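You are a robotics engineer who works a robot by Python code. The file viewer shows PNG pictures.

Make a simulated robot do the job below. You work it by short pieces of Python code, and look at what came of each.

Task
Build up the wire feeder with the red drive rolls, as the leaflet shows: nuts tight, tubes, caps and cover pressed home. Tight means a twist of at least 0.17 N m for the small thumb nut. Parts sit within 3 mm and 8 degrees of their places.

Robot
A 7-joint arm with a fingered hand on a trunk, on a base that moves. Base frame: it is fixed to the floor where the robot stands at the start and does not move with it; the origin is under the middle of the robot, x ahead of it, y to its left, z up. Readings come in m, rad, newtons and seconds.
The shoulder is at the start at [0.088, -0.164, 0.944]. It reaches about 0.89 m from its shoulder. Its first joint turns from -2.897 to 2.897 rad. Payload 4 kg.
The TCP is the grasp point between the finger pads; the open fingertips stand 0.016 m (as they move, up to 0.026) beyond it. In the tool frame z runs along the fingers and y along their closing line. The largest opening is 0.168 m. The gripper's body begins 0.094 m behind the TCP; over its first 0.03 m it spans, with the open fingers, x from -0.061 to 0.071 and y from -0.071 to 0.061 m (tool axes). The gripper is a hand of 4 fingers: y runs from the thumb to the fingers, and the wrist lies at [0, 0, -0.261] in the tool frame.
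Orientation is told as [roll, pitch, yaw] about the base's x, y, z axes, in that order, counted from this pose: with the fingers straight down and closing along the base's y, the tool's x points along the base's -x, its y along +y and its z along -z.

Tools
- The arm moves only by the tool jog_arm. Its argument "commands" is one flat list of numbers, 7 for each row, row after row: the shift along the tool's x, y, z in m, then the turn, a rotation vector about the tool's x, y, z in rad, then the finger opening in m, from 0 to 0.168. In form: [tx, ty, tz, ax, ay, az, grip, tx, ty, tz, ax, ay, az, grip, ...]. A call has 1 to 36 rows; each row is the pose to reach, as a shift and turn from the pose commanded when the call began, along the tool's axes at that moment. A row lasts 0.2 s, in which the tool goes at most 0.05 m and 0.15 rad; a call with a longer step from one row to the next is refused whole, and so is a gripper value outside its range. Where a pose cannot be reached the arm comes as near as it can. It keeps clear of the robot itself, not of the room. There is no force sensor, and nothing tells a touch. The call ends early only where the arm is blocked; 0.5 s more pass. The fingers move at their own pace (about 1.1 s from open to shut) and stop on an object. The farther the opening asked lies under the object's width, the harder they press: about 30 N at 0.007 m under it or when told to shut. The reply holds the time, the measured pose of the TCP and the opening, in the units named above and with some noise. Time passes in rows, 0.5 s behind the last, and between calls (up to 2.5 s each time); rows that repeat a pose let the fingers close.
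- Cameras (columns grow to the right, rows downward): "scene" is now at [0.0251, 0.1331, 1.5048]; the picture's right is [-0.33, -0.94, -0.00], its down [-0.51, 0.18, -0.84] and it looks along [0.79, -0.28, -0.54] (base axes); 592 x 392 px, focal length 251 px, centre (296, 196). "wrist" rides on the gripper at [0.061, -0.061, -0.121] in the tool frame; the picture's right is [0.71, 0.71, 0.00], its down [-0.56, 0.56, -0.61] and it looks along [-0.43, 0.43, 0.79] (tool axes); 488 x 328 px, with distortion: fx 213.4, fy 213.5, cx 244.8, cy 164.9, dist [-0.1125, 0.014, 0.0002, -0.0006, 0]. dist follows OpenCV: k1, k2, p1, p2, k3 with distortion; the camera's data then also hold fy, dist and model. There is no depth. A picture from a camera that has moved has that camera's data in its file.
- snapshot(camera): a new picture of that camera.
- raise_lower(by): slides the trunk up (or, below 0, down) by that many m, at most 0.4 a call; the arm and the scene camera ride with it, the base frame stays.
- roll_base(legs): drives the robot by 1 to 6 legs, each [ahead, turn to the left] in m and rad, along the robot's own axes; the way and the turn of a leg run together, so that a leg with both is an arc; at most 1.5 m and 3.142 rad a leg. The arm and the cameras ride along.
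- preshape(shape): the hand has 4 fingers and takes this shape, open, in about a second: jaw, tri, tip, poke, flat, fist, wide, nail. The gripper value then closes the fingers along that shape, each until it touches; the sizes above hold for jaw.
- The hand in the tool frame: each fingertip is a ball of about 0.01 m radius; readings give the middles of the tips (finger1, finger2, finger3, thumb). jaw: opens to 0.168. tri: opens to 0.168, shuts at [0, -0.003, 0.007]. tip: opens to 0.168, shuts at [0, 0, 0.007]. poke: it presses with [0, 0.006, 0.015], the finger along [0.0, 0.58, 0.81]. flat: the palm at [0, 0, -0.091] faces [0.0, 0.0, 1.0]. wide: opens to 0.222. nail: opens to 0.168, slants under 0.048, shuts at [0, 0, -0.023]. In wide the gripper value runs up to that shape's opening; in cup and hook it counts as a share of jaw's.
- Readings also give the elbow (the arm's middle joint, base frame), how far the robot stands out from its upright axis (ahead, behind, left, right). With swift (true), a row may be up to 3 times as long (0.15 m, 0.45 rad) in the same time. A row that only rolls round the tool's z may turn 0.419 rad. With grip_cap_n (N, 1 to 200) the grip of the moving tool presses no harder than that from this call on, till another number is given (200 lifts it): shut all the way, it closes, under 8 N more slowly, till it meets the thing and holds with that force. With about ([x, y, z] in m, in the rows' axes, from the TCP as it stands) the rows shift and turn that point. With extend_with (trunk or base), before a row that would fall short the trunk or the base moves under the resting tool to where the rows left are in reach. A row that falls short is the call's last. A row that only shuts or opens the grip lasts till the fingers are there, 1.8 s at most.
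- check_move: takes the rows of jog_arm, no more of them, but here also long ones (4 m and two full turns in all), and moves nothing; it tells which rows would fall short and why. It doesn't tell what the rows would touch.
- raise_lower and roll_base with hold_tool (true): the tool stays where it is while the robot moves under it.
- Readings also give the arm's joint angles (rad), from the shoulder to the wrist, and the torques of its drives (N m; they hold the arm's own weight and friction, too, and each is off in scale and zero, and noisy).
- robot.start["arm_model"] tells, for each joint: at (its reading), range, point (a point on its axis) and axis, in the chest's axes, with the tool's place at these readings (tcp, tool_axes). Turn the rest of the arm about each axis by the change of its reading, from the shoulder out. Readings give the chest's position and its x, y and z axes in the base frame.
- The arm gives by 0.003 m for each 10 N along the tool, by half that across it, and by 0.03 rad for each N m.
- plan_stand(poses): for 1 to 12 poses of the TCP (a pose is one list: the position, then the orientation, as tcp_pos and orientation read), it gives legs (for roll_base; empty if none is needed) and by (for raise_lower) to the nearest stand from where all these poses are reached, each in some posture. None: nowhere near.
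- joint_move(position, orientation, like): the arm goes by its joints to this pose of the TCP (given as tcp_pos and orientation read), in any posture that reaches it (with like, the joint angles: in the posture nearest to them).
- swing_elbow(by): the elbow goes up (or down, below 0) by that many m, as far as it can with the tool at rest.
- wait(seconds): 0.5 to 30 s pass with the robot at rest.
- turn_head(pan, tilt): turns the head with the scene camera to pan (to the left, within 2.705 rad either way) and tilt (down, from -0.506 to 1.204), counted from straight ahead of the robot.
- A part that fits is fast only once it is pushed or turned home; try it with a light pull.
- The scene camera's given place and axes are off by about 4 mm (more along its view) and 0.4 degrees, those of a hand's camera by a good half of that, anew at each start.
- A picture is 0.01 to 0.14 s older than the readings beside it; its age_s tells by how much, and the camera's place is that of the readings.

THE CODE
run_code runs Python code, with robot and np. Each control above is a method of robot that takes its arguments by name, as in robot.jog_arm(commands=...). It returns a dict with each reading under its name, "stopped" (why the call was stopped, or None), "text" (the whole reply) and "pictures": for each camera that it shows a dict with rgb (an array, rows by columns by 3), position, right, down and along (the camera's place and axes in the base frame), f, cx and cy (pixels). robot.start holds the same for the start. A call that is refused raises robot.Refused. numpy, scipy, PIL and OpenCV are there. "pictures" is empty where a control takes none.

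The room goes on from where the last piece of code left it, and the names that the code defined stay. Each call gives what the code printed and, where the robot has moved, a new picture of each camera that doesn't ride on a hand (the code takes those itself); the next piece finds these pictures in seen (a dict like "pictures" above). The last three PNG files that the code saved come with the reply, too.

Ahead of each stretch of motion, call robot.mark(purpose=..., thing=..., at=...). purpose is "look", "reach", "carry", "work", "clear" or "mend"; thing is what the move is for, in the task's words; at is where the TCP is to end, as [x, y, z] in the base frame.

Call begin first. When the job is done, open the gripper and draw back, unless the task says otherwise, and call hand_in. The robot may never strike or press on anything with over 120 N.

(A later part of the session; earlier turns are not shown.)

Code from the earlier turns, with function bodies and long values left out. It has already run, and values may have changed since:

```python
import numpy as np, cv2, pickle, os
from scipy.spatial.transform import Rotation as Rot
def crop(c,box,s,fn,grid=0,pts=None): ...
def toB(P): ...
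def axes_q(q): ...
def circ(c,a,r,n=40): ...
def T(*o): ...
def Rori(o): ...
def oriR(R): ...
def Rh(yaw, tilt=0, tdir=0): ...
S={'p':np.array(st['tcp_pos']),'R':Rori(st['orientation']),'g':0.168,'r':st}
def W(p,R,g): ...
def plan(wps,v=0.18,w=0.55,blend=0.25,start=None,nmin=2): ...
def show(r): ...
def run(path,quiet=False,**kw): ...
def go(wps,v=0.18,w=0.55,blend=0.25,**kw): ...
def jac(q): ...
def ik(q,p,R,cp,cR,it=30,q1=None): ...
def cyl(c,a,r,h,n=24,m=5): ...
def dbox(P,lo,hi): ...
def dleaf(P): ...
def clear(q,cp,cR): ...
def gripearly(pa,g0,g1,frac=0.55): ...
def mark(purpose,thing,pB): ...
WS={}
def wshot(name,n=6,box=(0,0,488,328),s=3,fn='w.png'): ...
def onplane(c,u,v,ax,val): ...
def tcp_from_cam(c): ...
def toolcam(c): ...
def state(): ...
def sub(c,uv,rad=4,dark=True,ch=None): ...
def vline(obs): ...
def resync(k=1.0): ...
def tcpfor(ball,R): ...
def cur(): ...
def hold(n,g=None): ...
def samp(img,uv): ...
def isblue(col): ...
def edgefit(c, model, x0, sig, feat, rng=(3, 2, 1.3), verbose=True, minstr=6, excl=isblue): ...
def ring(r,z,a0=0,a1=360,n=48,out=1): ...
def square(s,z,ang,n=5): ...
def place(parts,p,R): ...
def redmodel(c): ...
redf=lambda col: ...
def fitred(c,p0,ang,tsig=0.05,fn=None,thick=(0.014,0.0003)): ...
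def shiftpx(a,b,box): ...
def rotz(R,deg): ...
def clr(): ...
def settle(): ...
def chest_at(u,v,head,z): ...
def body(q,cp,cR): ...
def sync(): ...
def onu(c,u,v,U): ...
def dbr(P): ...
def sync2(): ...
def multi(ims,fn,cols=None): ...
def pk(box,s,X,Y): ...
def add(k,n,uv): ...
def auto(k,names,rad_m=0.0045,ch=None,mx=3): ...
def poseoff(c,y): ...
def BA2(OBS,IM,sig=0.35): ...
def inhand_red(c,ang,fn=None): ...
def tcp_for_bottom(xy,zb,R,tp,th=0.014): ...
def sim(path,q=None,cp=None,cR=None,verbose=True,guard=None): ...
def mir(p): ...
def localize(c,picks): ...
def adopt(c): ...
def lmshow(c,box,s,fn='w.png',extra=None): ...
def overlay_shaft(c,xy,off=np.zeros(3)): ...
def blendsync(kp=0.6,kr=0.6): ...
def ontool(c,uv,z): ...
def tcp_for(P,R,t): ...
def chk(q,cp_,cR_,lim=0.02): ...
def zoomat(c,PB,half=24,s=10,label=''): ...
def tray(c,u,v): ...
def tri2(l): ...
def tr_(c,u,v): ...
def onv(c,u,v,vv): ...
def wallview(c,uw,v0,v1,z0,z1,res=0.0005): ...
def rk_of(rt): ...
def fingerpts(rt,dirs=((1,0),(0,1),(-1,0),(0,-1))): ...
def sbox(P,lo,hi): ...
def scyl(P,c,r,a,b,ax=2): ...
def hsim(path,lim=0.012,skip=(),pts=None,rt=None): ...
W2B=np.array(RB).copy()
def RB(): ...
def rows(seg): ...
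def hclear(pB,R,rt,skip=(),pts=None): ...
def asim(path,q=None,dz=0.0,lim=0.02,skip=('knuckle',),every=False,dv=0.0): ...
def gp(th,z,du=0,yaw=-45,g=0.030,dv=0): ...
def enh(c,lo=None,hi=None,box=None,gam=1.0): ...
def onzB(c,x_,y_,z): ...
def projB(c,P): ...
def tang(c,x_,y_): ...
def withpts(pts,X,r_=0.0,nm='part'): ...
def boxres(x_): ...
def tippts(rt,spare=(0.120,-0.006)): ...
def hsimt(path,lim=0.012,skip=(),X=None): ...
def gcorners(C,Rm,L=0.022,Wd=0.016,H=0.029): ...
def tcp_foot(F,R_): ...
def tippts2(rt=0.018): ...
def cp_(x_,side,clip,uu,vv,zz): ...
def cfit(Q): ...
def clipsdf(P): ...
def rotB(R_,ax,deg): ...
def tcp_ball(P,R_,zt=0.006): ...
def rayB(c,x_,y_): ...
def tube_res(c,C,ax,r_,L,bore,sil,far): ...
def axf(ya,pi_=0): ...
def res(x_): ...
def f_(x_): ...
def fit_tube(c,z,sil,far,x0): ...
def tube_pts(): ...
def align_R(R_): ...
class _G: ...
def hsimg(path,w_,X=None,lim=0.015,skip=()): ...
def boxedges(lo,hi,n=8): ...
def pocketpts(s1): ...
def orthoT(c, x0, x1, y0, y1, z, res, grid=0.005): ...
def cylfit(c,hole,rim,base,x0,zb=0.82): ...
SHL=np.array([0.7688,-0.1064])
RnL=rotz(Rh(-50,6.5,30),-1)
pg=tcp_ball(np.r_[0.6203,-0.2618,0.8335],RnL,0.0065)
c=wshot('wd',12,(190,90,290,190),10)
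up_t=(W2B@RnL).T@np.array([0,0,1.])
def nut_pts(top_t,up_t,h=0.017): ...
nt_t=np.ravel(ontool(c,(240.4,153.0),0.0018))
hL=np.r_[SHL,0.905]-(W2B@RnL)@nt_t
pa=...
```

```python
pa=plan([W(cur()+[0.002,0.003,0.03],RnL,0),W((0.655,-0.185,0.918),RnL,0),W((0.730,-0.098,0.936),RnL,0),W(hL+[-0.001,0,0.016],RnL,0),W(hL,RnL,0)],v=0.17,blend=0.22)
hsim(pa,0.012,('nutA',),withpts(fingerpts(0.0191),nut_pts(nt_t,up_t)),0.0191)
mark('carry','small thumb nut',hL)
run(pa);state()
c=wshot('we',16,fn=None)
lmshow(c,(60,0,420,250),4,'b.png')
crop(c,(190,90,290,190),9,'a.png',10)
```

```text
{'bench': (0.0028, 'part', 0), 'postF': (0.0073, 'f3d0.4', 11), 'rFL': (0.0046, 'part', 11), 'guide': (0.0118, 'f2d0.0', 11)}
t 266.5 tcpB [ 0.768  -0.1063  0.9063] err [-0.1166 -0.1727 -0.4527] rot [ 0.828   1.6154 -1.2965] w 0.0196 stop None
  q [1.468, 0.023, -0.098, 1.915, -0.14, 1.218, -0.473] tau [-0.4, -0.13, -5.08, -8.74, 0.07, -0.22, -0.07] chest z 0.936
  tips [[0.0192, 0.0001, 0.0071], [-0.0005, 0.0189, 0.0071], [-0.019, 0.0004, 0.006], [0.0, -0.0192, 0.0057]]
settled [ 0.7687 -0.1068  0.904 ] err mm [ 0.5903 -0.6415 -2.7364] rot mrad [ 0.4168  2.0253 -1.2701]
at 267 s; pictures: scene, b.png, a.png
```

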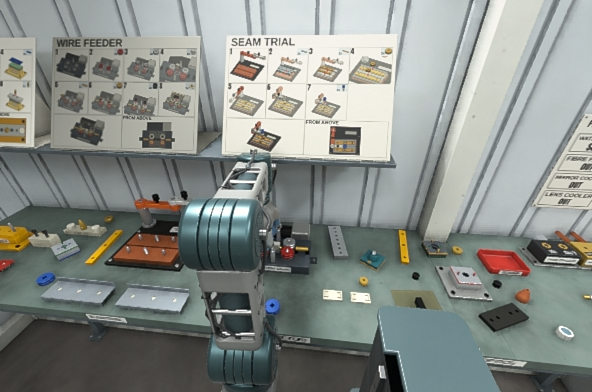

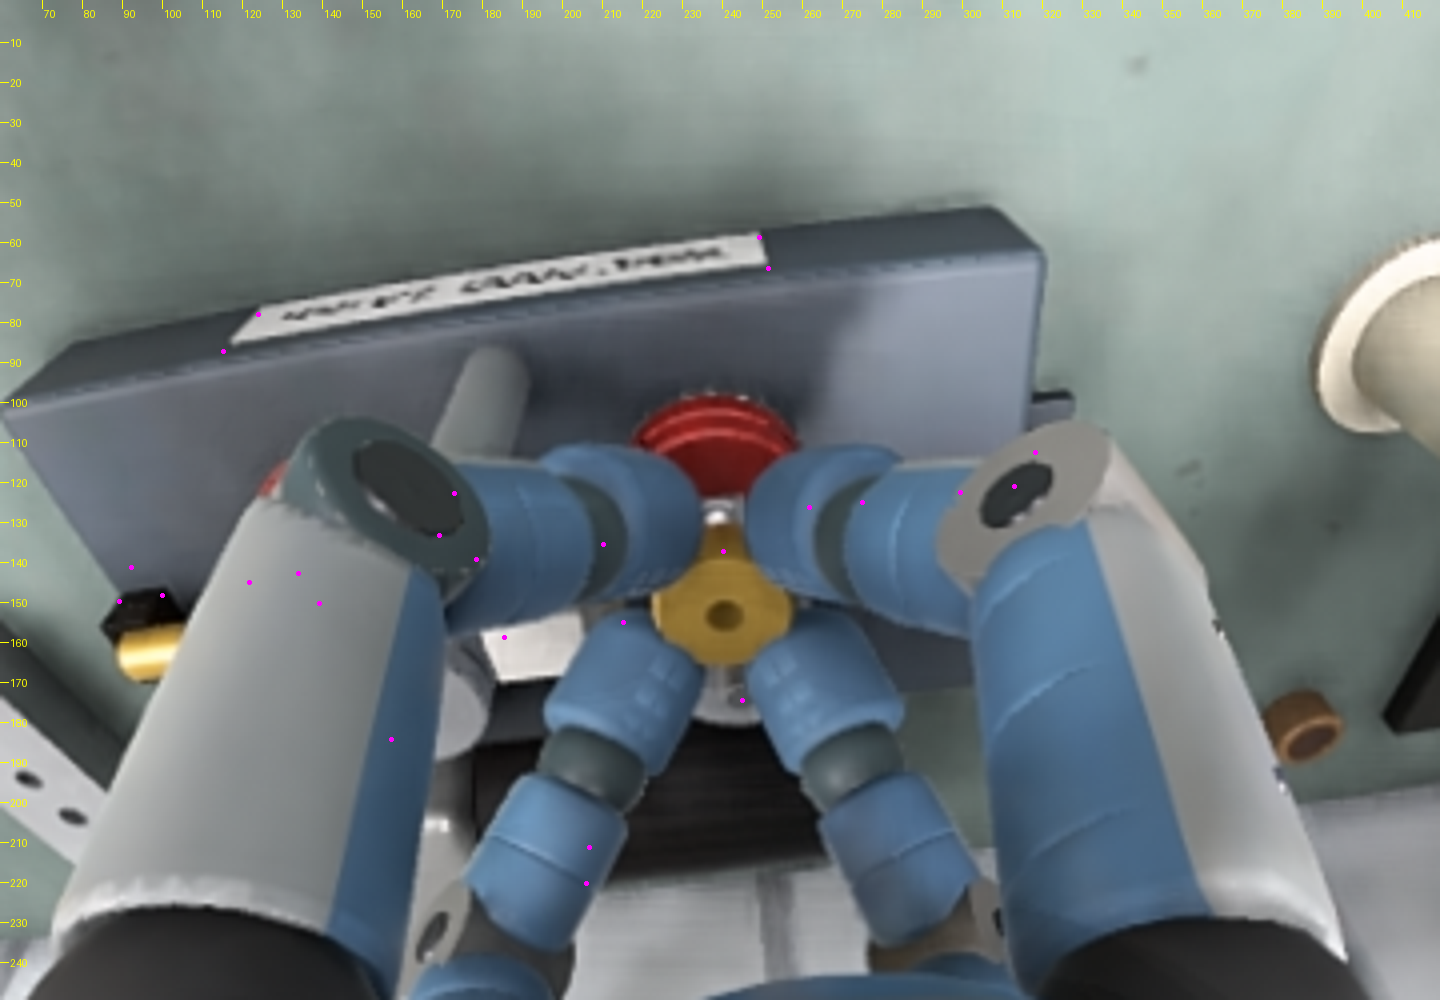

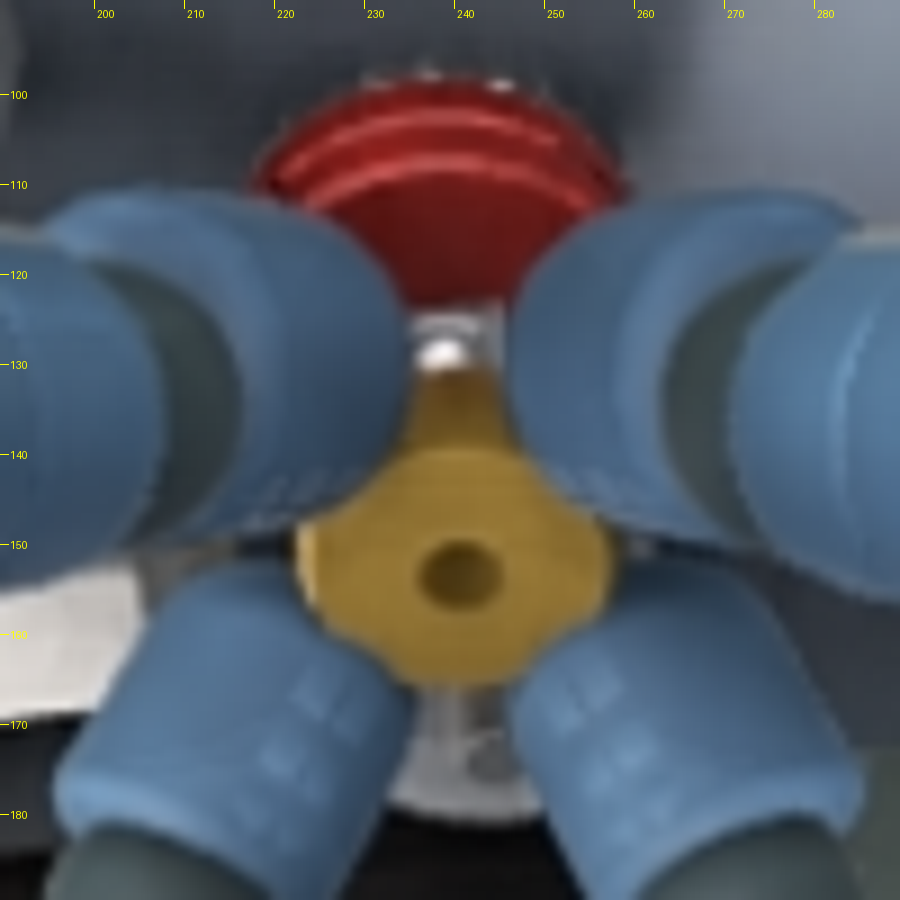

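```python
picks=dict(labLo=(249.3,57.5),labHi=(251.5,65.3),labLoR=(124.5,76.3),labHiR=(117.3,85.5),co2R=(89.0,148.3),co1R=(100.8,146.3),pinL=(244.5,174.2))
cl_=localize(c,picks)
p_,R_=tcp_from_cam(cl_)
print('tcp',toB(p_),'cmd',cur(),'nut top',toB(p_+R_@nt_t),'nut bottom',toB(p_+R_@(nt_t-up_t*0.017)),'stud',SHL)
def ring(cB,r_,n=36): 
    t=np.linspace(0,2*np.pi,n,endpoint=False);return np.array(cB)+r_*np.stack([np.cos(t),np.sin(t),0*t],1)
Q=np.vstack([ring(np.r_[SHL,0.876],0.02,48),ring(np.r_[SHL,0.876],0.003,12),ring((0.8097,-0.1064,0.876),0.02,48)])
crop(enh(cl_,0,170,gam=0.8),(200,90,280,190),10,'a.png',10,projB(cl_,Q))
for p2_ in [(238.9,107.3),(225.1,112.1),(253.9,112.8)]:
    q_=onzB(cl_,*p2_,0.876);print(q_,np.linalg.norm(q_[:2]-SHL))
```

```text
offset [-1.3594 -0.2436  1.9334  0.597   0.0189  1.4198] res px [ 0.1  0.1  0.  -0.  -0.1  0.1 -1.4  0.2  0.7 -0.1 -0.3  0.2  0.3 -1.3]
tcp [ 0.7693 -0.1068  0.9055] cmd [ 0.7681 -0.1062  0.9068] nut top [ 0.77   -0.107   0.9037] nut bottom [ 0.77   -0.107   0.8867] stud [ 0.7688 -0.1064]
[ 0.7497 -0.1045  0.876 ] 0.019192629427221383
[ 0.7522 -0.1151  0.876 ] 0.018686808461895427
[ 0.7557 -0.0938  0.876 ] 0.018135069068387515
at 267 s; pictures: a.png
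```

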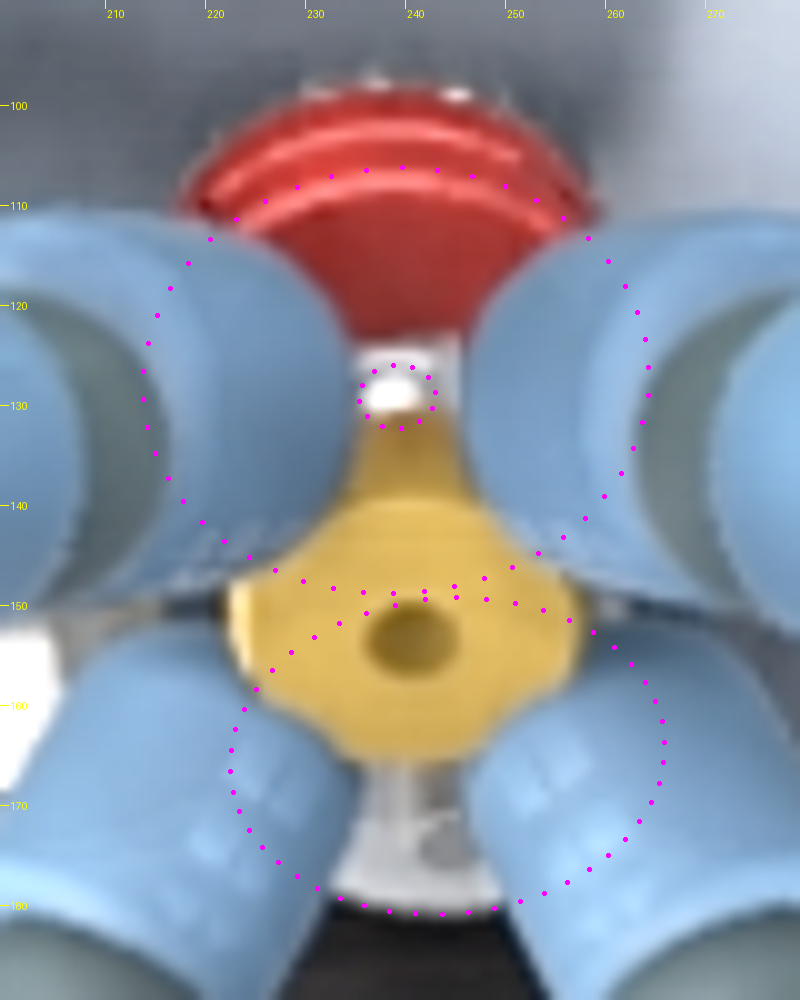

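```python
p1=cur()+np.array([-0.0007,0.0001,-0.0065])
mark('carry','small thumb nut',p1)
run([W(cur()+[-0.0007,0.0001,-0.0015],RnL,0),W(cur()+[-0.0007,0.0001,-0.004],RnL,0),W(p1,RnL,0)]);state()
c=wshot('wf',16,fn=None)
lmshow(c,(60,0,420,250),4,'b.png')
crop(c,(190,90,290,190),9,'a.png',10)
```

```text
t 267.5 tcpB [ 0.7681 -0.1063  0.9004] err [ 0.6827 -0.2849  0.1473] rot [ 2.5633 -2.1224  0.7805] w 0.0196 stop None
  q [1.468, 0.023, -0.101, 1.941, -0.133, 1.196, -0.482] tau [0.0, 0.13, -4.78, -8.5, 0.15, 0.01, -0.07] chest z 0.936
  tips [[0.0192, 0.0001, 0.0071], [-0.0005, 0.0189, 0.0071], [-0.019, 0.0004, 0.006], [0.0, -0.0192, 0.0057]]
settled [ 0.7679 -0.106   0.8992] err mm [ 0.5401  0.0379 -1.0821] rot mrad [ 0.8403 -0.616   1.83  ]
at 267 s; pictures: scene, b.png, a.png
```

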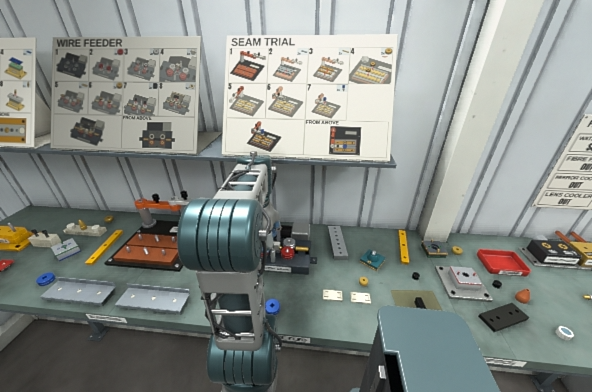

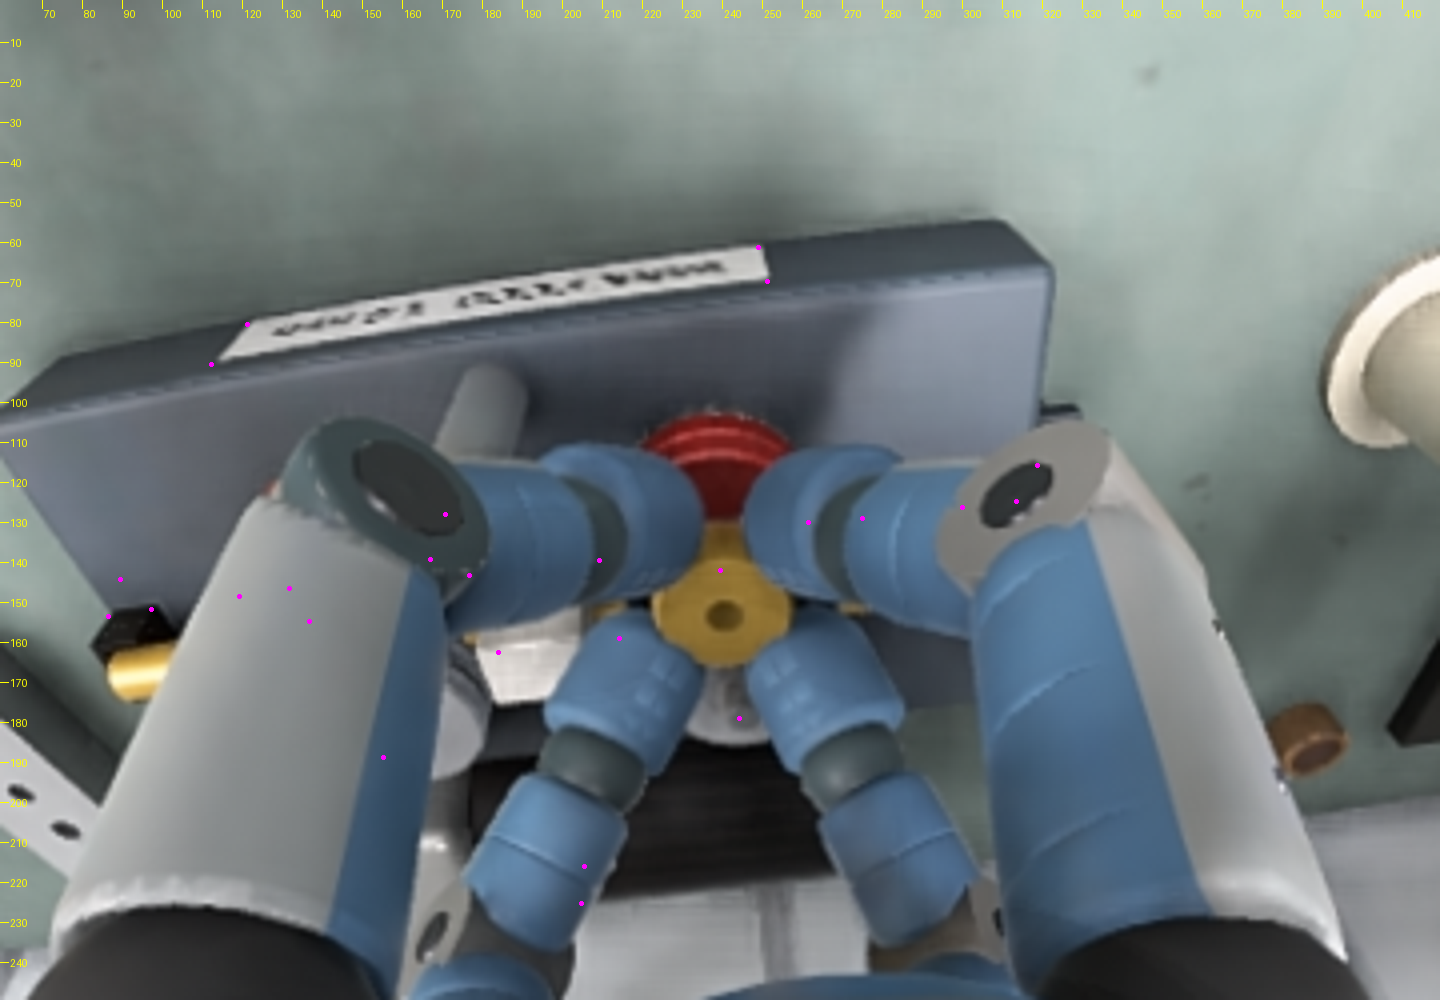

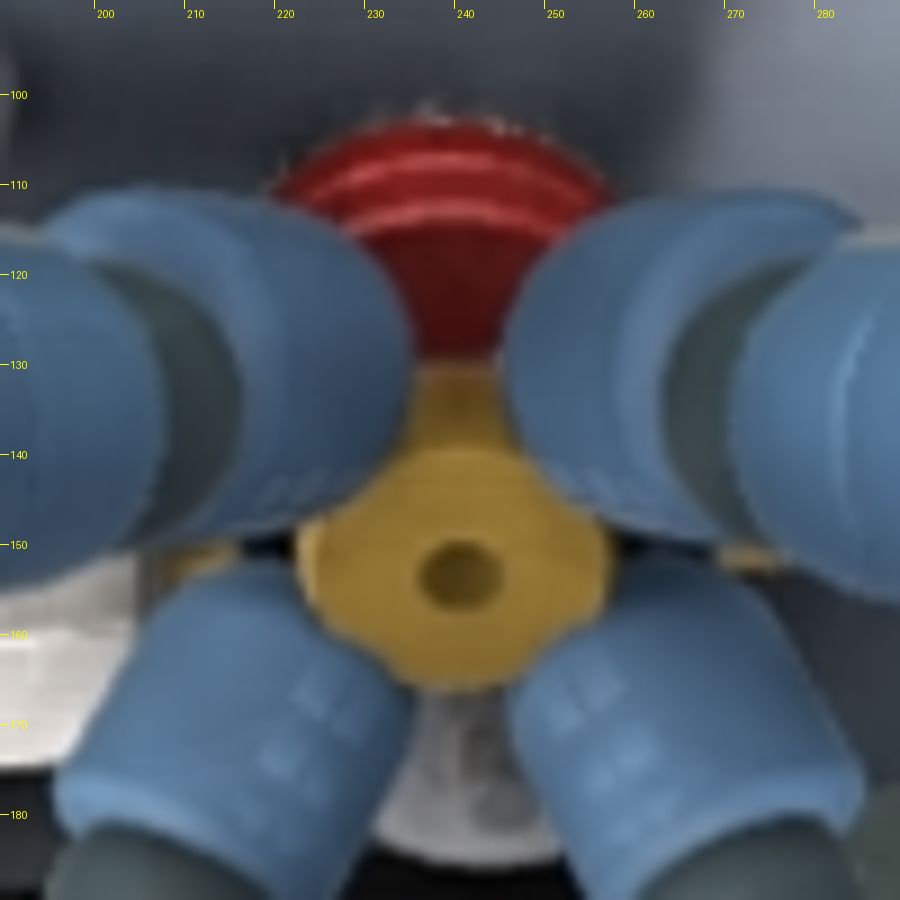

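```python
p1=cur()+np.array([0,0,-0.004])
mark('carry','small thumb nut',p1)
run([W(cur()+[0,0,-0.002],RnL,0),W(p1,RnL,0)]);state()
c=wshot('wg',16,fn=None)
crop(c,(190,90,290,190),9,'a.png',10)
```

```text
t 268.0 tcpB [ 0.768  -0.1076  0.8991] err [ 0.6353 -1.4881  2.8473] rot [ 2.2653 -4.9348  0.8244] w 0.0197 stop None
  q [1.466, 0.023, -0.101, 1.946, -0.129, 1.187, -0.483] tau [-0.49, 0.1, -3.77, -6.11, 0.12, 0.46, -0.06] chest z 0.9361
  tips [[0.0186, -0.0005, 0.0068], [-0.0005, 0.0189, 0.0071], [-0.019, 0.0004, 0.006], [0.0006, -0.0182, 0.0066]]
settled [ 0.7687 -0.1058  0.8995] err mm [1.3517 0.3052 3.2269] rot mrad [-0.4885 -3.7702  1.5097]
at 268 s; pictures: scene, a.png
```

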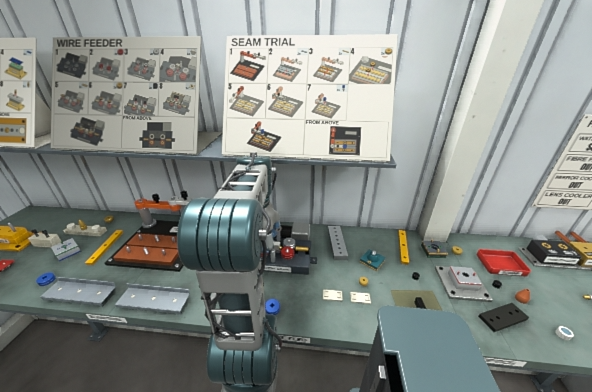

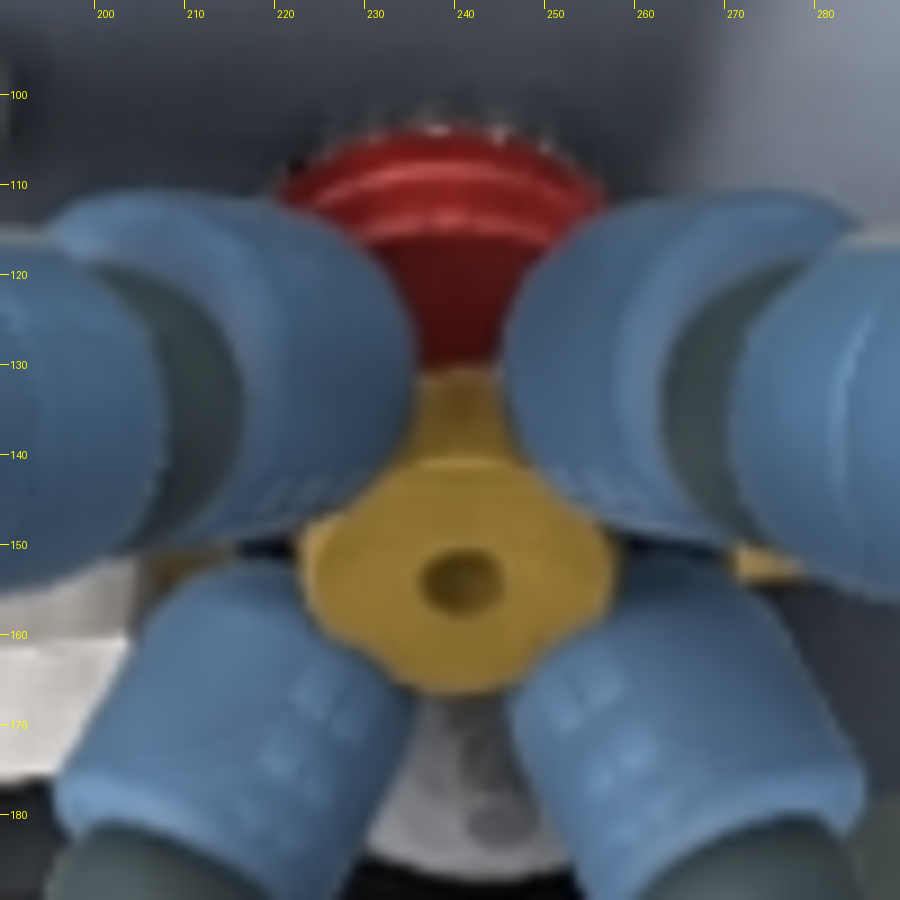

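```python
def npose(Pb,R0_,th,g,dz=0):
    R_=rotz(R0_,th);return W(tcp_ball(np.array(Pb)+[0,0,dz],R_,0.0066),R_,g)
def stroke(Pb,R0_,a,b,g,n=7,dz0=0,dz1=0,arc=0):
    out=[]
    for i in range(1,n+1):
        t=i/n
        out.append(npose(Pb,R0_,a+(b-a)*t,g,dz0+(dz1-dz0)*t+arc*np.sin(np.pi*t)))
    return out
PbL=cur()+(W2B@RnL)[:,2]*0.0066;print(PbL)
pa=stroke(PbL,RnL,0,-56,0)
hsim(pa,0.006,('rFL',),rt=0.0191);asim(pa)
mark('work','small thumb nut',toB(pa[-1][0]))
run(pa);state()
c=wshot('wh',16,fn=None)
lmshow(c,(60,0,420,250),4,'b.png')
crop(c,(190,90,290,190),9,'a.png',10)
```

```text
[ 0.768  -0.1057  0.8897]
{'postF': (0.004, 'f2d0.5', 6), 'guide': (0.0043, 'f2d0.1', 1)}
n 7 q [ 1.28  0.14 -0.08  1.93  0.18  1.19  0.28] e 0.0 {'shelf/j6': (0.0107, 0), 'leaf/j6': (0.0107, 0)}
t 270.0 tcpB [ 0.7688 -0.106   0.8985] err [ 1.4386 -0.6748  2.2473] rot [ 3.1308 -2.2756  3.1243] w 0.0197 stop None
  q [1.288, 0.129, -0.079, 1.923, 0.178, 1.197, 0.274] tau [1.75, 0.93, -4.02, -6.0, 0.75, 0.7, 0.03] chest z 0.936
  tips [[0.0187, 0.0001, 0.0067], [-0.0005, 0.0189, 0.0071], [-0.019, 0.0004, 0.006], [0.0006, -0.0182, 0.0066]]
settled [ 0.7694 -0.106   0.8973] err mm [ 2.0323 -0.6483  1.0884] rot mrad [ 0.6734 -1.5883  3.3459]
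at 270 s; pictures: scene, b.png, a.png
```

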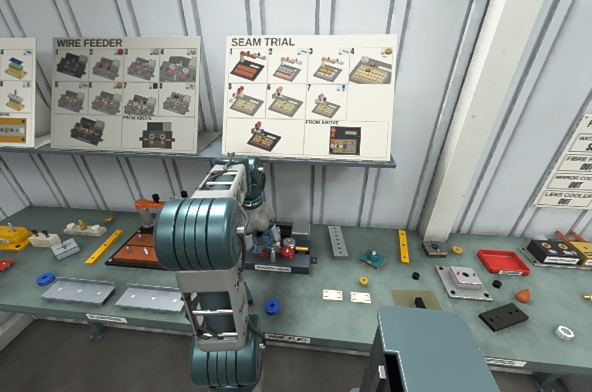

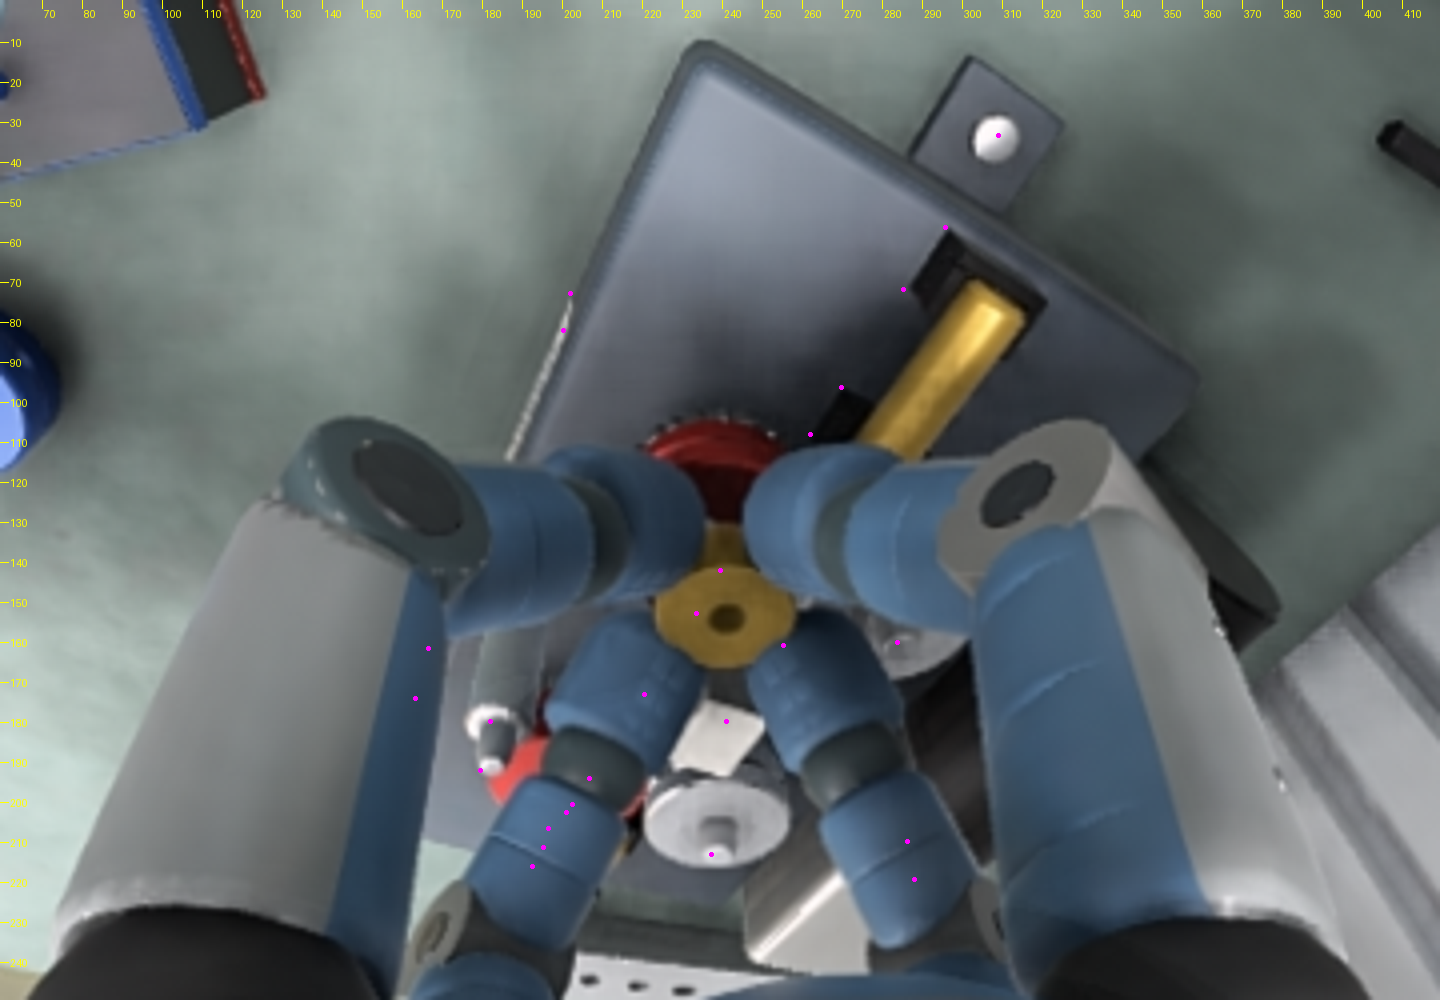

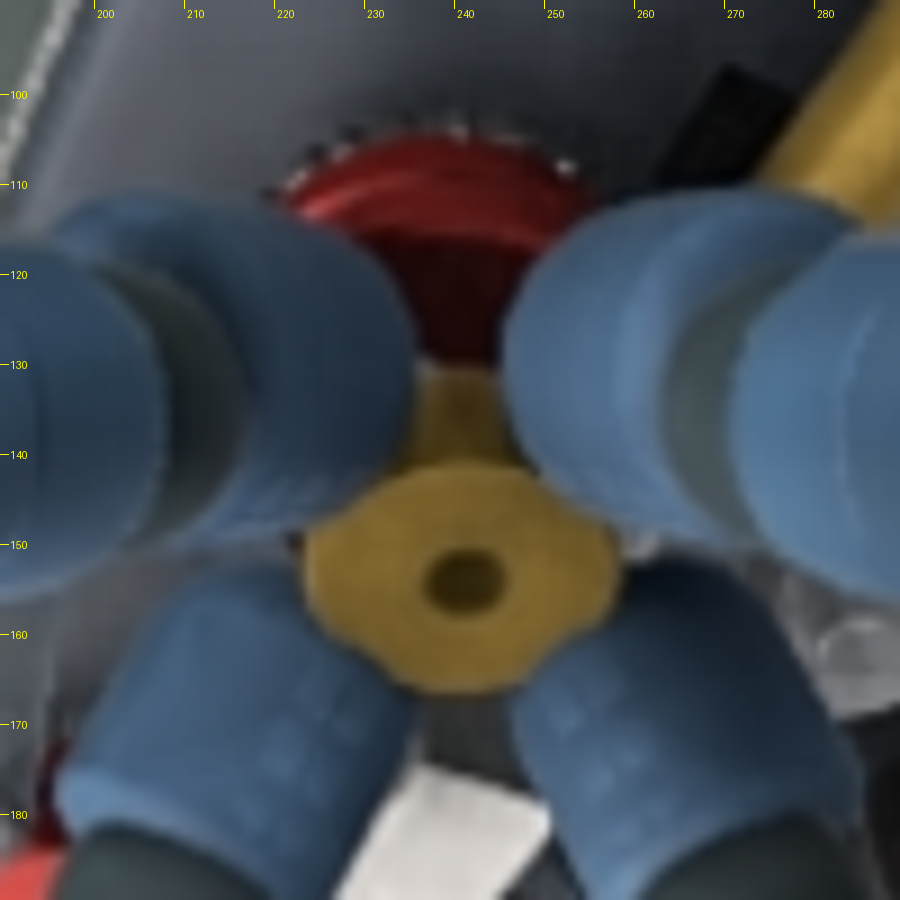

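```python
def backrows(Pb,R0_,a,b,g,arc=0.002,Pb0=None):
    fr=np.cumsum([6,8.5,8.5,8.5,8.5,8.5,5.5,2]);fr=fr/fr[-1]
    Pb0=Pb if Pb0 is None else Pb0
    return [npose(Pb0+(Pb-Pb0)*min(1,2*t),R0_,a+(b-a)*t,g,arc*np.sin(np.pi*t)) for t in fr]
def cycle(Pb,R0_,go=0.029,span=56,dz1=-0.0006,**kw):
    Pb0=cur()+(W2B@S['R'])[:,2]*0.0066
    a0=np.degrees(Rot.from_matrix(S['R']@R0_.T).as_rotvec()[2])
    pa=[(S['p'],S['R'],go)]+backrows(Pb,R0_,a0,0,go,Pb0=Pb0)
    pa+=[npose(Pb,R0_,0,0)]+stroke(Pb,R0_,0,-span,0,dz1=dz1)
    return pa
# ease the load before letting go
PbL=np.array([0.7689,-0.1061,0.8925])
pre=[npose(PbL-[0,0,0.001],RnL,-56,0)]
S0=dict(S);S.update(p=pre[0][0],R=pre[0][1])
pa=pre+cycle(PbL,RnL);S.update(S0)
hsim([(a,b,max(g_,0.0192)) for a,b,g_ in pa],0.006,('rFL',));asim(pa)
mark('work','small thumb nut',toB(pa[-1][0]))
run(pa);state()
c=wshot('wi',16,(190,90,290,190),9,'a.png')
```

```text
{'postF': (0.0024, 'f3d0.5', 9), 'guide': (0.0027, 'f2d0.0', 6)}
n 18 q [ 1.29  0.13 -0.08  1.92  0.18  1.2   0.28] e 0.0 {'shelf/j6': (0.007, 10), 'leaf/j6': (0.007, 10)}
t 275.1 tcpB [ 0.7674 -0.1064  0.8994] err [-0.8808 -0.6021  0.9424] rot [ 2.0259  4.3317 -2.9898] w 0.0217 stop None
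  q [1.288, 0.131, -0.075, 1.92, 0.178, 1.203, 0.276] tau [0.38, 0.72, -5.59, -10.1, 0.48, -0.18, -0.01] chest z 0.936
  tips [[0.0207, -0.0002, 0.005], [-0.0003, 0.0192, 0.0058], [-0.0181, -0.0002, 0.0054], [-0.0001, -0.0197, 0.006]]
settled [ 0.7675 -0.1062  0.8972] err mm [-0.6954 -0.4867 -1.2658] rot mrad [ 0.2967  3.8112 -2.2633]
at 275 s; pictures: scene, a.png
```

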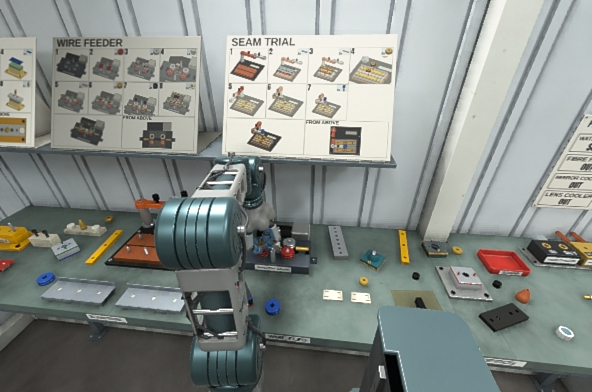

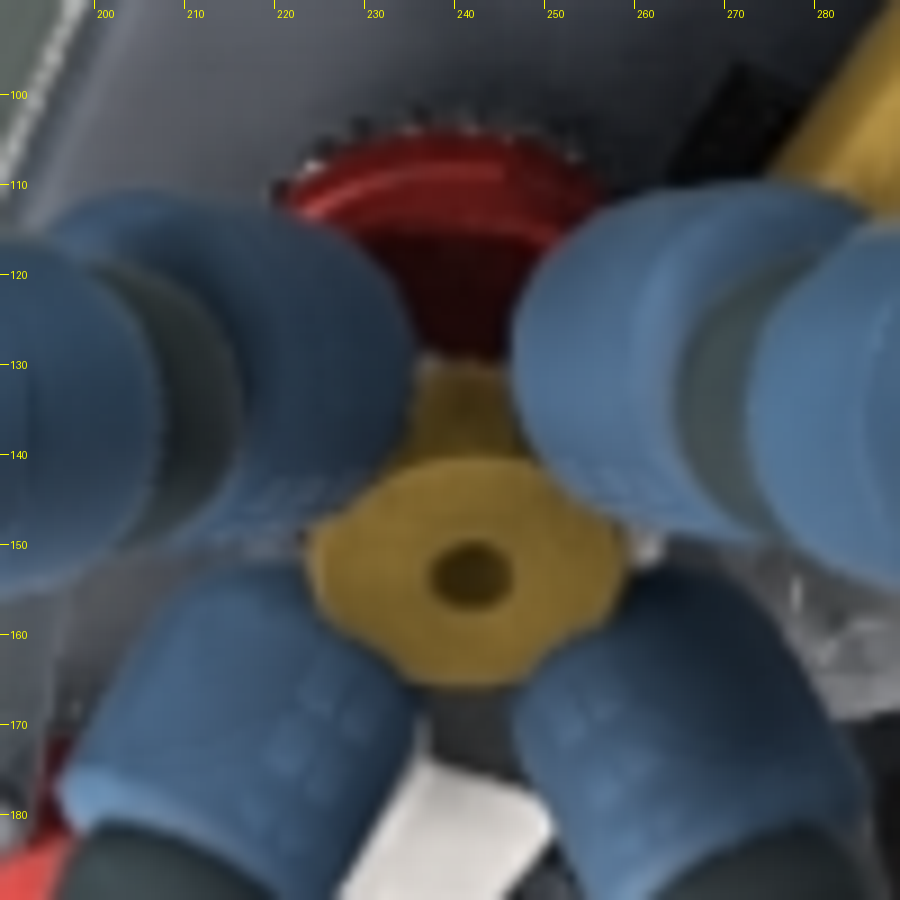

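```python
from scipy.ndimage import map_coordinates, gaussian_filter
def holecen(c,x0=241,y0=153.5,rx=8,ry=7):
    a=c['rgb'].astype(float)[...,:2].sum(2)
    for it in range(3):
        Y,X=np.mgrid[int(y0)-10:int(y0)+11,int(x0)-10:int(x0)+11];sub_=a[Y,X];e=((X-x0)/rx)**2+((Y-y0)/ry)**2
        bg=np.median(sub_[(e>0.7)&(e<1.2)]);dk=np.median(sub_[e<0.15])
        w=np.clip((bg-sub_)/(bg-dk),0,1);w=np.clip((w-0.2)/0.6,0,1)*(e<1)
        x0=(w*X).sum()/w.sum();y0=(w*Y).sum()/w.sum()
    return x0,y0
def edgey(c,x,y0,y1,ch=0,sign=-1,hw=3):
    a=c['rgb'].astype(float)[...,ch];ys=np.arange(y0,y1,0.1)
    pr=np.mean([map_coordinates(a,[ys,np.full_like(ys,xx)],order=3) for xx in np.arange(x-hw,x+hw+.1)],0)
    g=np.gradient(pr)*sign;g=np.clip(g-0.4*g.max(),0,None);return (g*ys).sum()/g.sum()
for k in ('wf','wg','wh','wi'):
    c=WS[k];h_=holecen(c);e1=edgey(c,239,111,120) if k in('wh','wi') else np.nan;e2=edgey(c,240,137,144,0,1);e3=edgey(c,240,162,170,0,-1,2)
    print(k,np.round(h_,2),round(e1,2),round(h_[1]-e1,2),round(e2,2),round(e3,2))
c=WS['wi']
for z in (0.897,0.896): print(z,projB(c,np.r_[SHL,z]))
```

```text
wf [240.54 153.58] nan nan 139.3 166.4
wg [240.69 154.24] nan nan 140.29 166.5
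wh [241.14 154.17] 115.72 38.46 141.19 166.47
wi [241.8  153.55] 115.21 38.34 140.45 165.63
0.897 [[242.2471 154.3729]]
0.896 [[242.1707 153.4418]]
at 275 s; pictures: none, as the robot has not moved
```

```python
NL=[]
def nutcycle(Pb,R0_,tag,span=57,go=0.029,**kw):
    pa=cycle(Pb,R0_,go=go,span=span,dz1=-0.0008)
    mark('work','small thumb nut',toB(pa[-1][0]))
    r_=run(pa,quiet=True,**kw)
    c=wshot(tag,10,fn=None);h_=holecen(c);e1=edgey(c,239,110,123)
    tq=r_['joint torques'];er=toB(Rot.from_matrix(Rori(r_['orientation'])@S['R'].T).as_rotvec())*1000
    print(tag,'t',r_['clock'],'hole',np.round(h_,2),'edge',round(e1,2),'diff',round(h_[1]-e1,2),'tau',tq,'w',r_['width'],'rotz',er[2].round(1),'z',round(r_['tcp_pos'][2],4),r_['stopped'])
    NL.append((tag,h_,e1,tq));return r_
for i in range(3):
    r_=nutcycle(PbL-[0,0,0.00015*(i+1)],RnL,f'nL{i+3}')
    if abs(r_['joint torques'][6]+0.02)>0.11 or r_['stopped']:break
crop(WS[NL[-1][0]],(190,90,290,190),9,'a.png',10)
```

```text
nL3 t 280.0 hole [242.45 153.28] edge 115.44 diff 37.84 tau [0.17, -0.09, -5.33, -8.47, 0.41, -0.29, -0.06] w 0.0195 rotz 0.5 z 0.8998 None
nL4 t 285.3 hole [241.41 154.09] edge 115.72 diff 38.37 tau [1.2, 0.67, -5.85, -8.78, 0.81, 0.15, -0.05] w 0.0213 rotz -2.5 z 0.8989 None
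nL5 t 291.3 hole [241.2  153.43] edge 115.64 diff 37.79 tau [1.66, 0.65, -6.09, -11.07, 0.49, -0.39, -0.04] w 0.023 rotz -4.5 z 0.8991 None
at 291 s; pictures: scene, a.png
```

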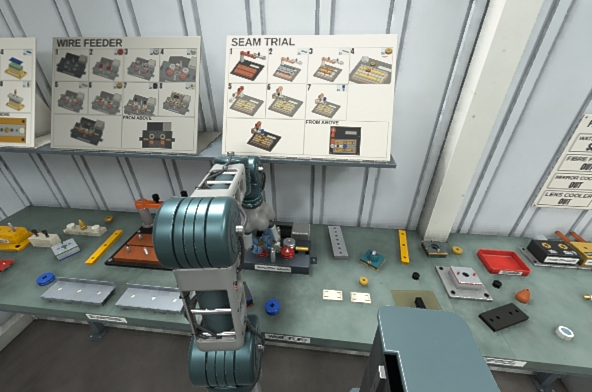

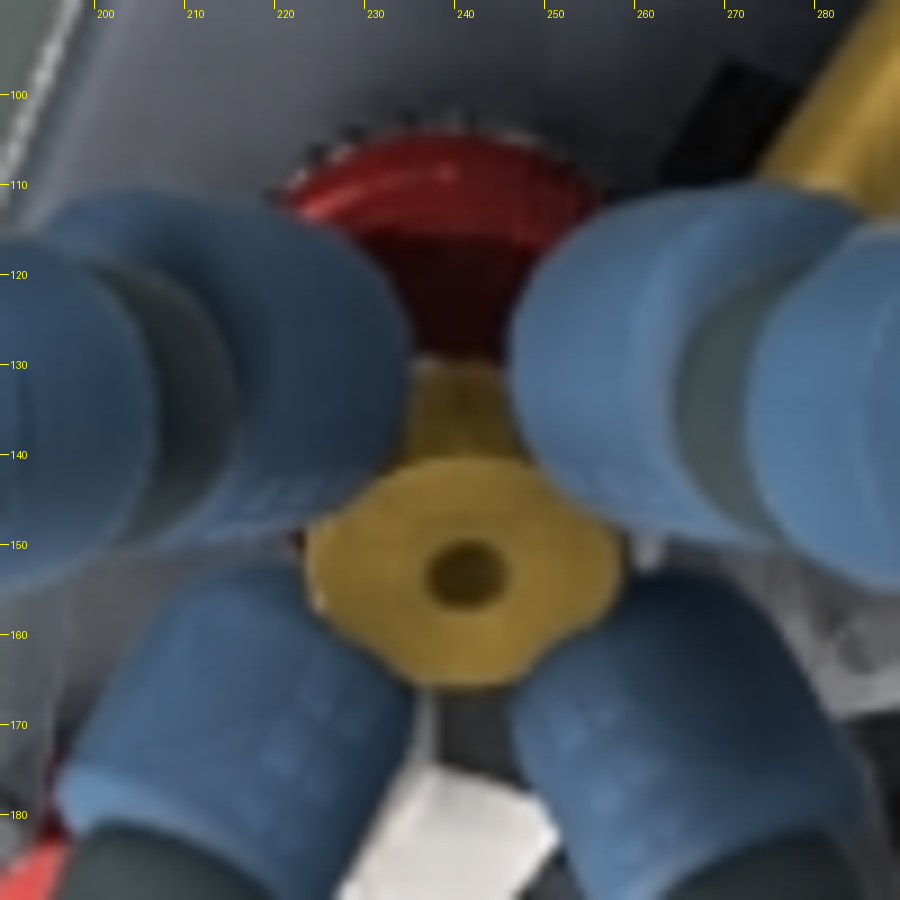

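```python
print(S['r']['fingertips'])
for g_ in (0.029,0.033,0.036):
    for th in (0,-2,-28,-55,-57):
        w_=npose(PbL-[0,0,0.0005],RnL,th,g_);o=hclear(toB(w_[0]),w_[1],g_/2+0.0095);print(g_,th,o['postF'],o['guide'],o['rRL'])
run([(S['p'],S['R'],0.033)])
c=wshot('nLo',12,(190,90,290,190),9,'a.png');h_=holecen(c);e1=edgey(c,239,110,123);print(h_,e1,h_[1]-e1)
```

```text
[[0.0192, -0.0003, 0.006], [-0.0006, 0.0189, 0.0061], [-0.0188, 0.0002, 0.0058], [-0.0002, -0.0184, 0.0042]]
0.029 0 (0.0022, 'f3d0.5') (0.0034, 'f2d0.0') (0.0103, 'f1d0.0')
0.029 -2 (0.0037, 'f3d0.5') (0.003, 'f2d0.0') (0.01, 'f1d0.0')
0.029 -28 (0.0185, 'f3d0.2') (0.0026, 'f2d0.0') (0.0077, 'f1d0.0')
0.029 -55 (0.004, 'f2d0.4') (0.0118, 'f2d0.0') (0.0084, 'f1d0.0')
0.029 -57 (0.003, 'f2d0.4') (0.0126, 'f2d0.0') (0.0089, 'f1d0.0')
0.033 0 (0.0019, 'f3d0.5') (0.0022, 'f2d0.0') (0.0103, 'f1d0.0')
0.033 -2 (0.0035, 'f3d0.5') (0.0017, 'f2d0.0') (0.01, 'f1d0.0')
0.033 -28 (0.0184, 'f3d0.2') (0.0016, 'f2d0.0') (0.0065, 'f1d0.0')
0.033 -55 (0.0033, 'f2d0.4') (0.0118, 'f2d0.0') (0.0073, 'f1d0.0')
0.033 -57 (0.0022, 'f2d0.4') (0.0127, 'f2d0.0') (0.0078, 'f1d0.0')
0.036 0 (0.0018, 'f3d0.5') (0.0013, 'f2d0.0') (0.0104, 'f1d0.0')
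0.036 -2 (0.0029, 'f3d0.3') (0.0009, 'f2d0.0') (0.0101, 'f1d0.0')
0.036 -28 (0.0184, 'f3d0.2') (0.001, 'f2d0.0') (0.0056, 'f1d0.0')
0.036 -55 (0.0029, 'f2d0.4') (0.012, 'f2d0.0') (0.0065, 'f1d0.0')
0.036 -57 (0.0017, 'f2d0.4') (0.0129, 'f2d0.0') (0.007, 'f1d0.0')
t 293.3 tcpB [ 0.77   -0.1066  0.8992] err [ 1.8051 -0.8444  1.3924] rot [-0.1137  3.9683 -1.5209] w 0.0329 stop None
  q [1.272, 0.148, -0.068, 1.911, 0.19, 1.206, 0.279] tau [-0.42, -0.13, -5.08, -8.6, 0.19, -0.14, -0.04] chest z 0.9359
  tips [[0.0258, -0.0005, 0.007], [-0.0007, 0.0255, 0.0056], [-0.0263, 0.0006, 0.0068], [0.0003, -0.0258, 0.007]]
(np.float64(241.13367366231796), np.float64(152.61760257137453)) 115.31572062693996 37.30188194443457
at 293 s; pictures: scene, a.png
```

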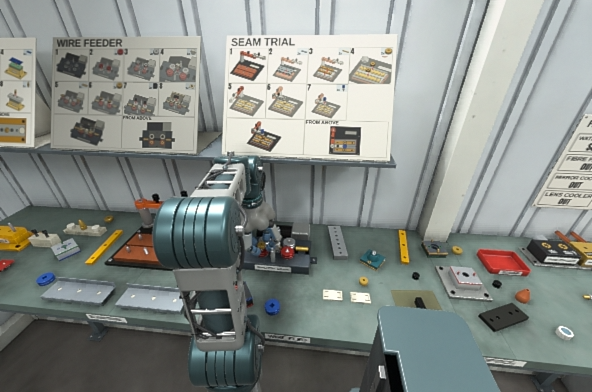

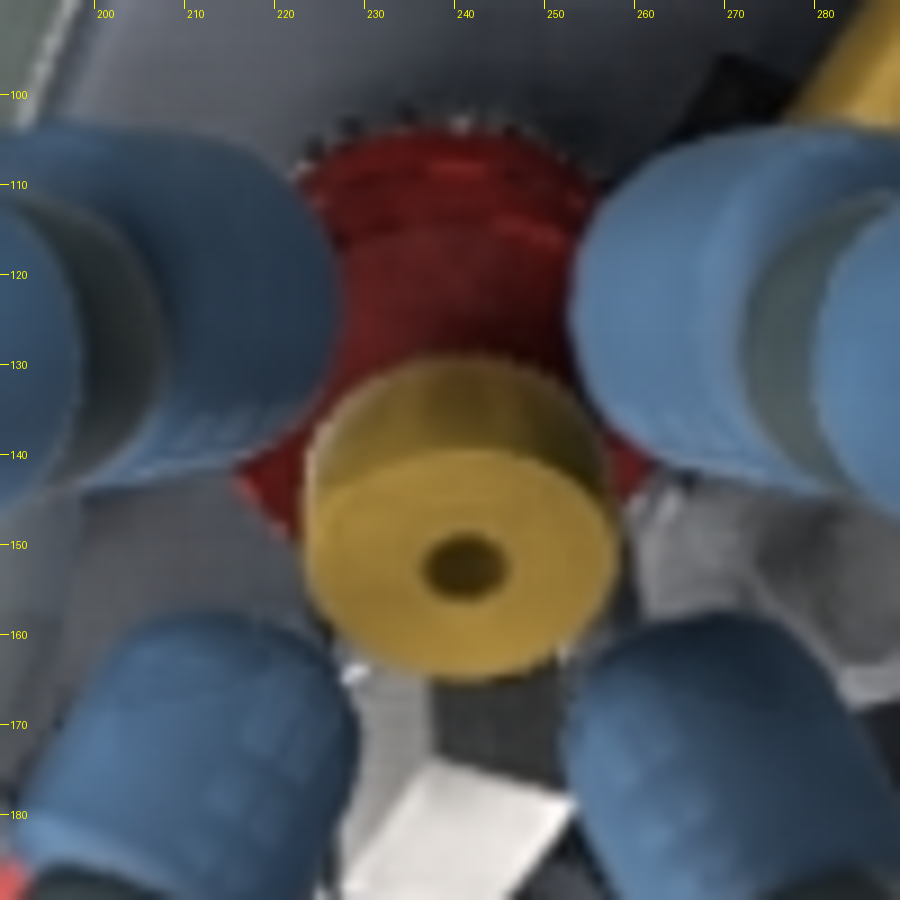

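```python
def turn1(Pb,R0_,tag,span=56,go=0.035,dz1=-0.0015,**kw):
    Pb0=cur()+(W2B@S['R'])[:,2]*0.0066
    a0=np.degrees(Rot.from_matrix(S['R']@R0_.T).as_rotvec()[2])
    pa=backrows(Pb,R0_,a0,0,go,Pb0=Pb0,arc=0.003)+[npose(Pb,R0_,0,0)]+stroke(Pb,R0_,0,-span,0,dz1=dz1)
    mark('work','small thumb nut',toB(pa[-1][0]))
    r_=run(pa,quiet=True,**kw);report(tag);return r_
def report(tag):
    r_=S['r'];c=wshot(tag,10,fn=None);h_=holecen(c)
    tq=r_['joint torques'];er=toB(Rot.from_matrix(Rori(r_['orientation'])@S['R'].T).as_rotvec())*1000
    print(tag,'t',r_['clock'],'hole',np.round(h_,2),'tau',tq,'w',r_['width'],'rotz',er[2].round(1),'z',round(r_['tcp_pos'][2],4),r_['stopped'])
def letgo(tag,go=0.035):
    run([(S['p'],S['R'],go)],quiet=True);report(tag)
def shiftimg(a,b,box):
    A_=cv2.cvtColor(a['rgb'],cv2.COLOR_RGB2GRAY).astype(np.float32);B_=cv2.cvtColor(b['rgb'],cv2.COLOR_RGB2GRAY).astype(np.float32)
    m=np.zeros(A_.shape,np.uint8);m[box[1]:box[3],box[0]:box[2]]=1
    w=np.eye(2,3,dtype=np.float32)
    cc,w=cv2.findTransformECC(B_,A_,w,cv2.MOTION_TRANSLATION,(3,100,1e-6),m,3);return -w[:,2]
def sunk(tag,ref='nLo'):
    s1=shiftimg(WS[ref],WS[tag],(234,168,250,200));h0=np.array(holecen(WS[ref]));h1=np.array(holecen(WS[tag]))
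    print('  guide shift',s1.round(2),'hole shift',(h1-h0).round(2),'sunk mm',round(-(h1[1]-h0[1]-s1[1])/0.93,2))
PbL=np.array([0.7689,-0.1061,0.8922])
for i in range(2):
    r_=turn1(PbL,RnL,f'nL{i+6}')
    if abs(r_['joint torques'][6]+0.03)>0.1 or r_['stopped']:break
    letgo(f'nLo{i+6}');sunk(f'nLo{i+6}')
multi([crop(WS[k],(200,95,285,195),8,None,10) for k in ('nLo',list(WS)[-1])],'a.png')
```

```text
nL6 t 298.0 hole [241.91 153.98] tau [1.42, 0.96, -5.34, -9.08, 0.61, -0.83, -0.02] w 0.0203 rotz -5.0 z 0.8987 None
nLo6 t 298.9 hole [242.6 152.3] tau [-0.21, -0.19, -5.01, -8.51, 0.22, -0.14, -0.06] w 0.0365 rotz -1.9 z 0.8986 None
  guide shift [ 0.07 -0.05] hole shift [ 1.47 -0.32] sunk mm 0.29
nL7 t 303.4 hole [241.41 152.82] tau [0.4, 0.43, -4.51, -7.42, 0.42, -0.19, -0.05] w 0.0221 rotz -0.9 z 0.8986 None
nLo7 t 304.3 hole [242.02 153.4 ] tau [-0.23, -0.16, -5.13, -8.58, 0.07, -0.13, -0.04] w 0.0367 rotz 0.1 z 0.8982 None
  guide shift [-0.35  0.93] hole shift [0.89 0.78] sunk mm 0.16
at 304 s; pictures: scene, a.png
```

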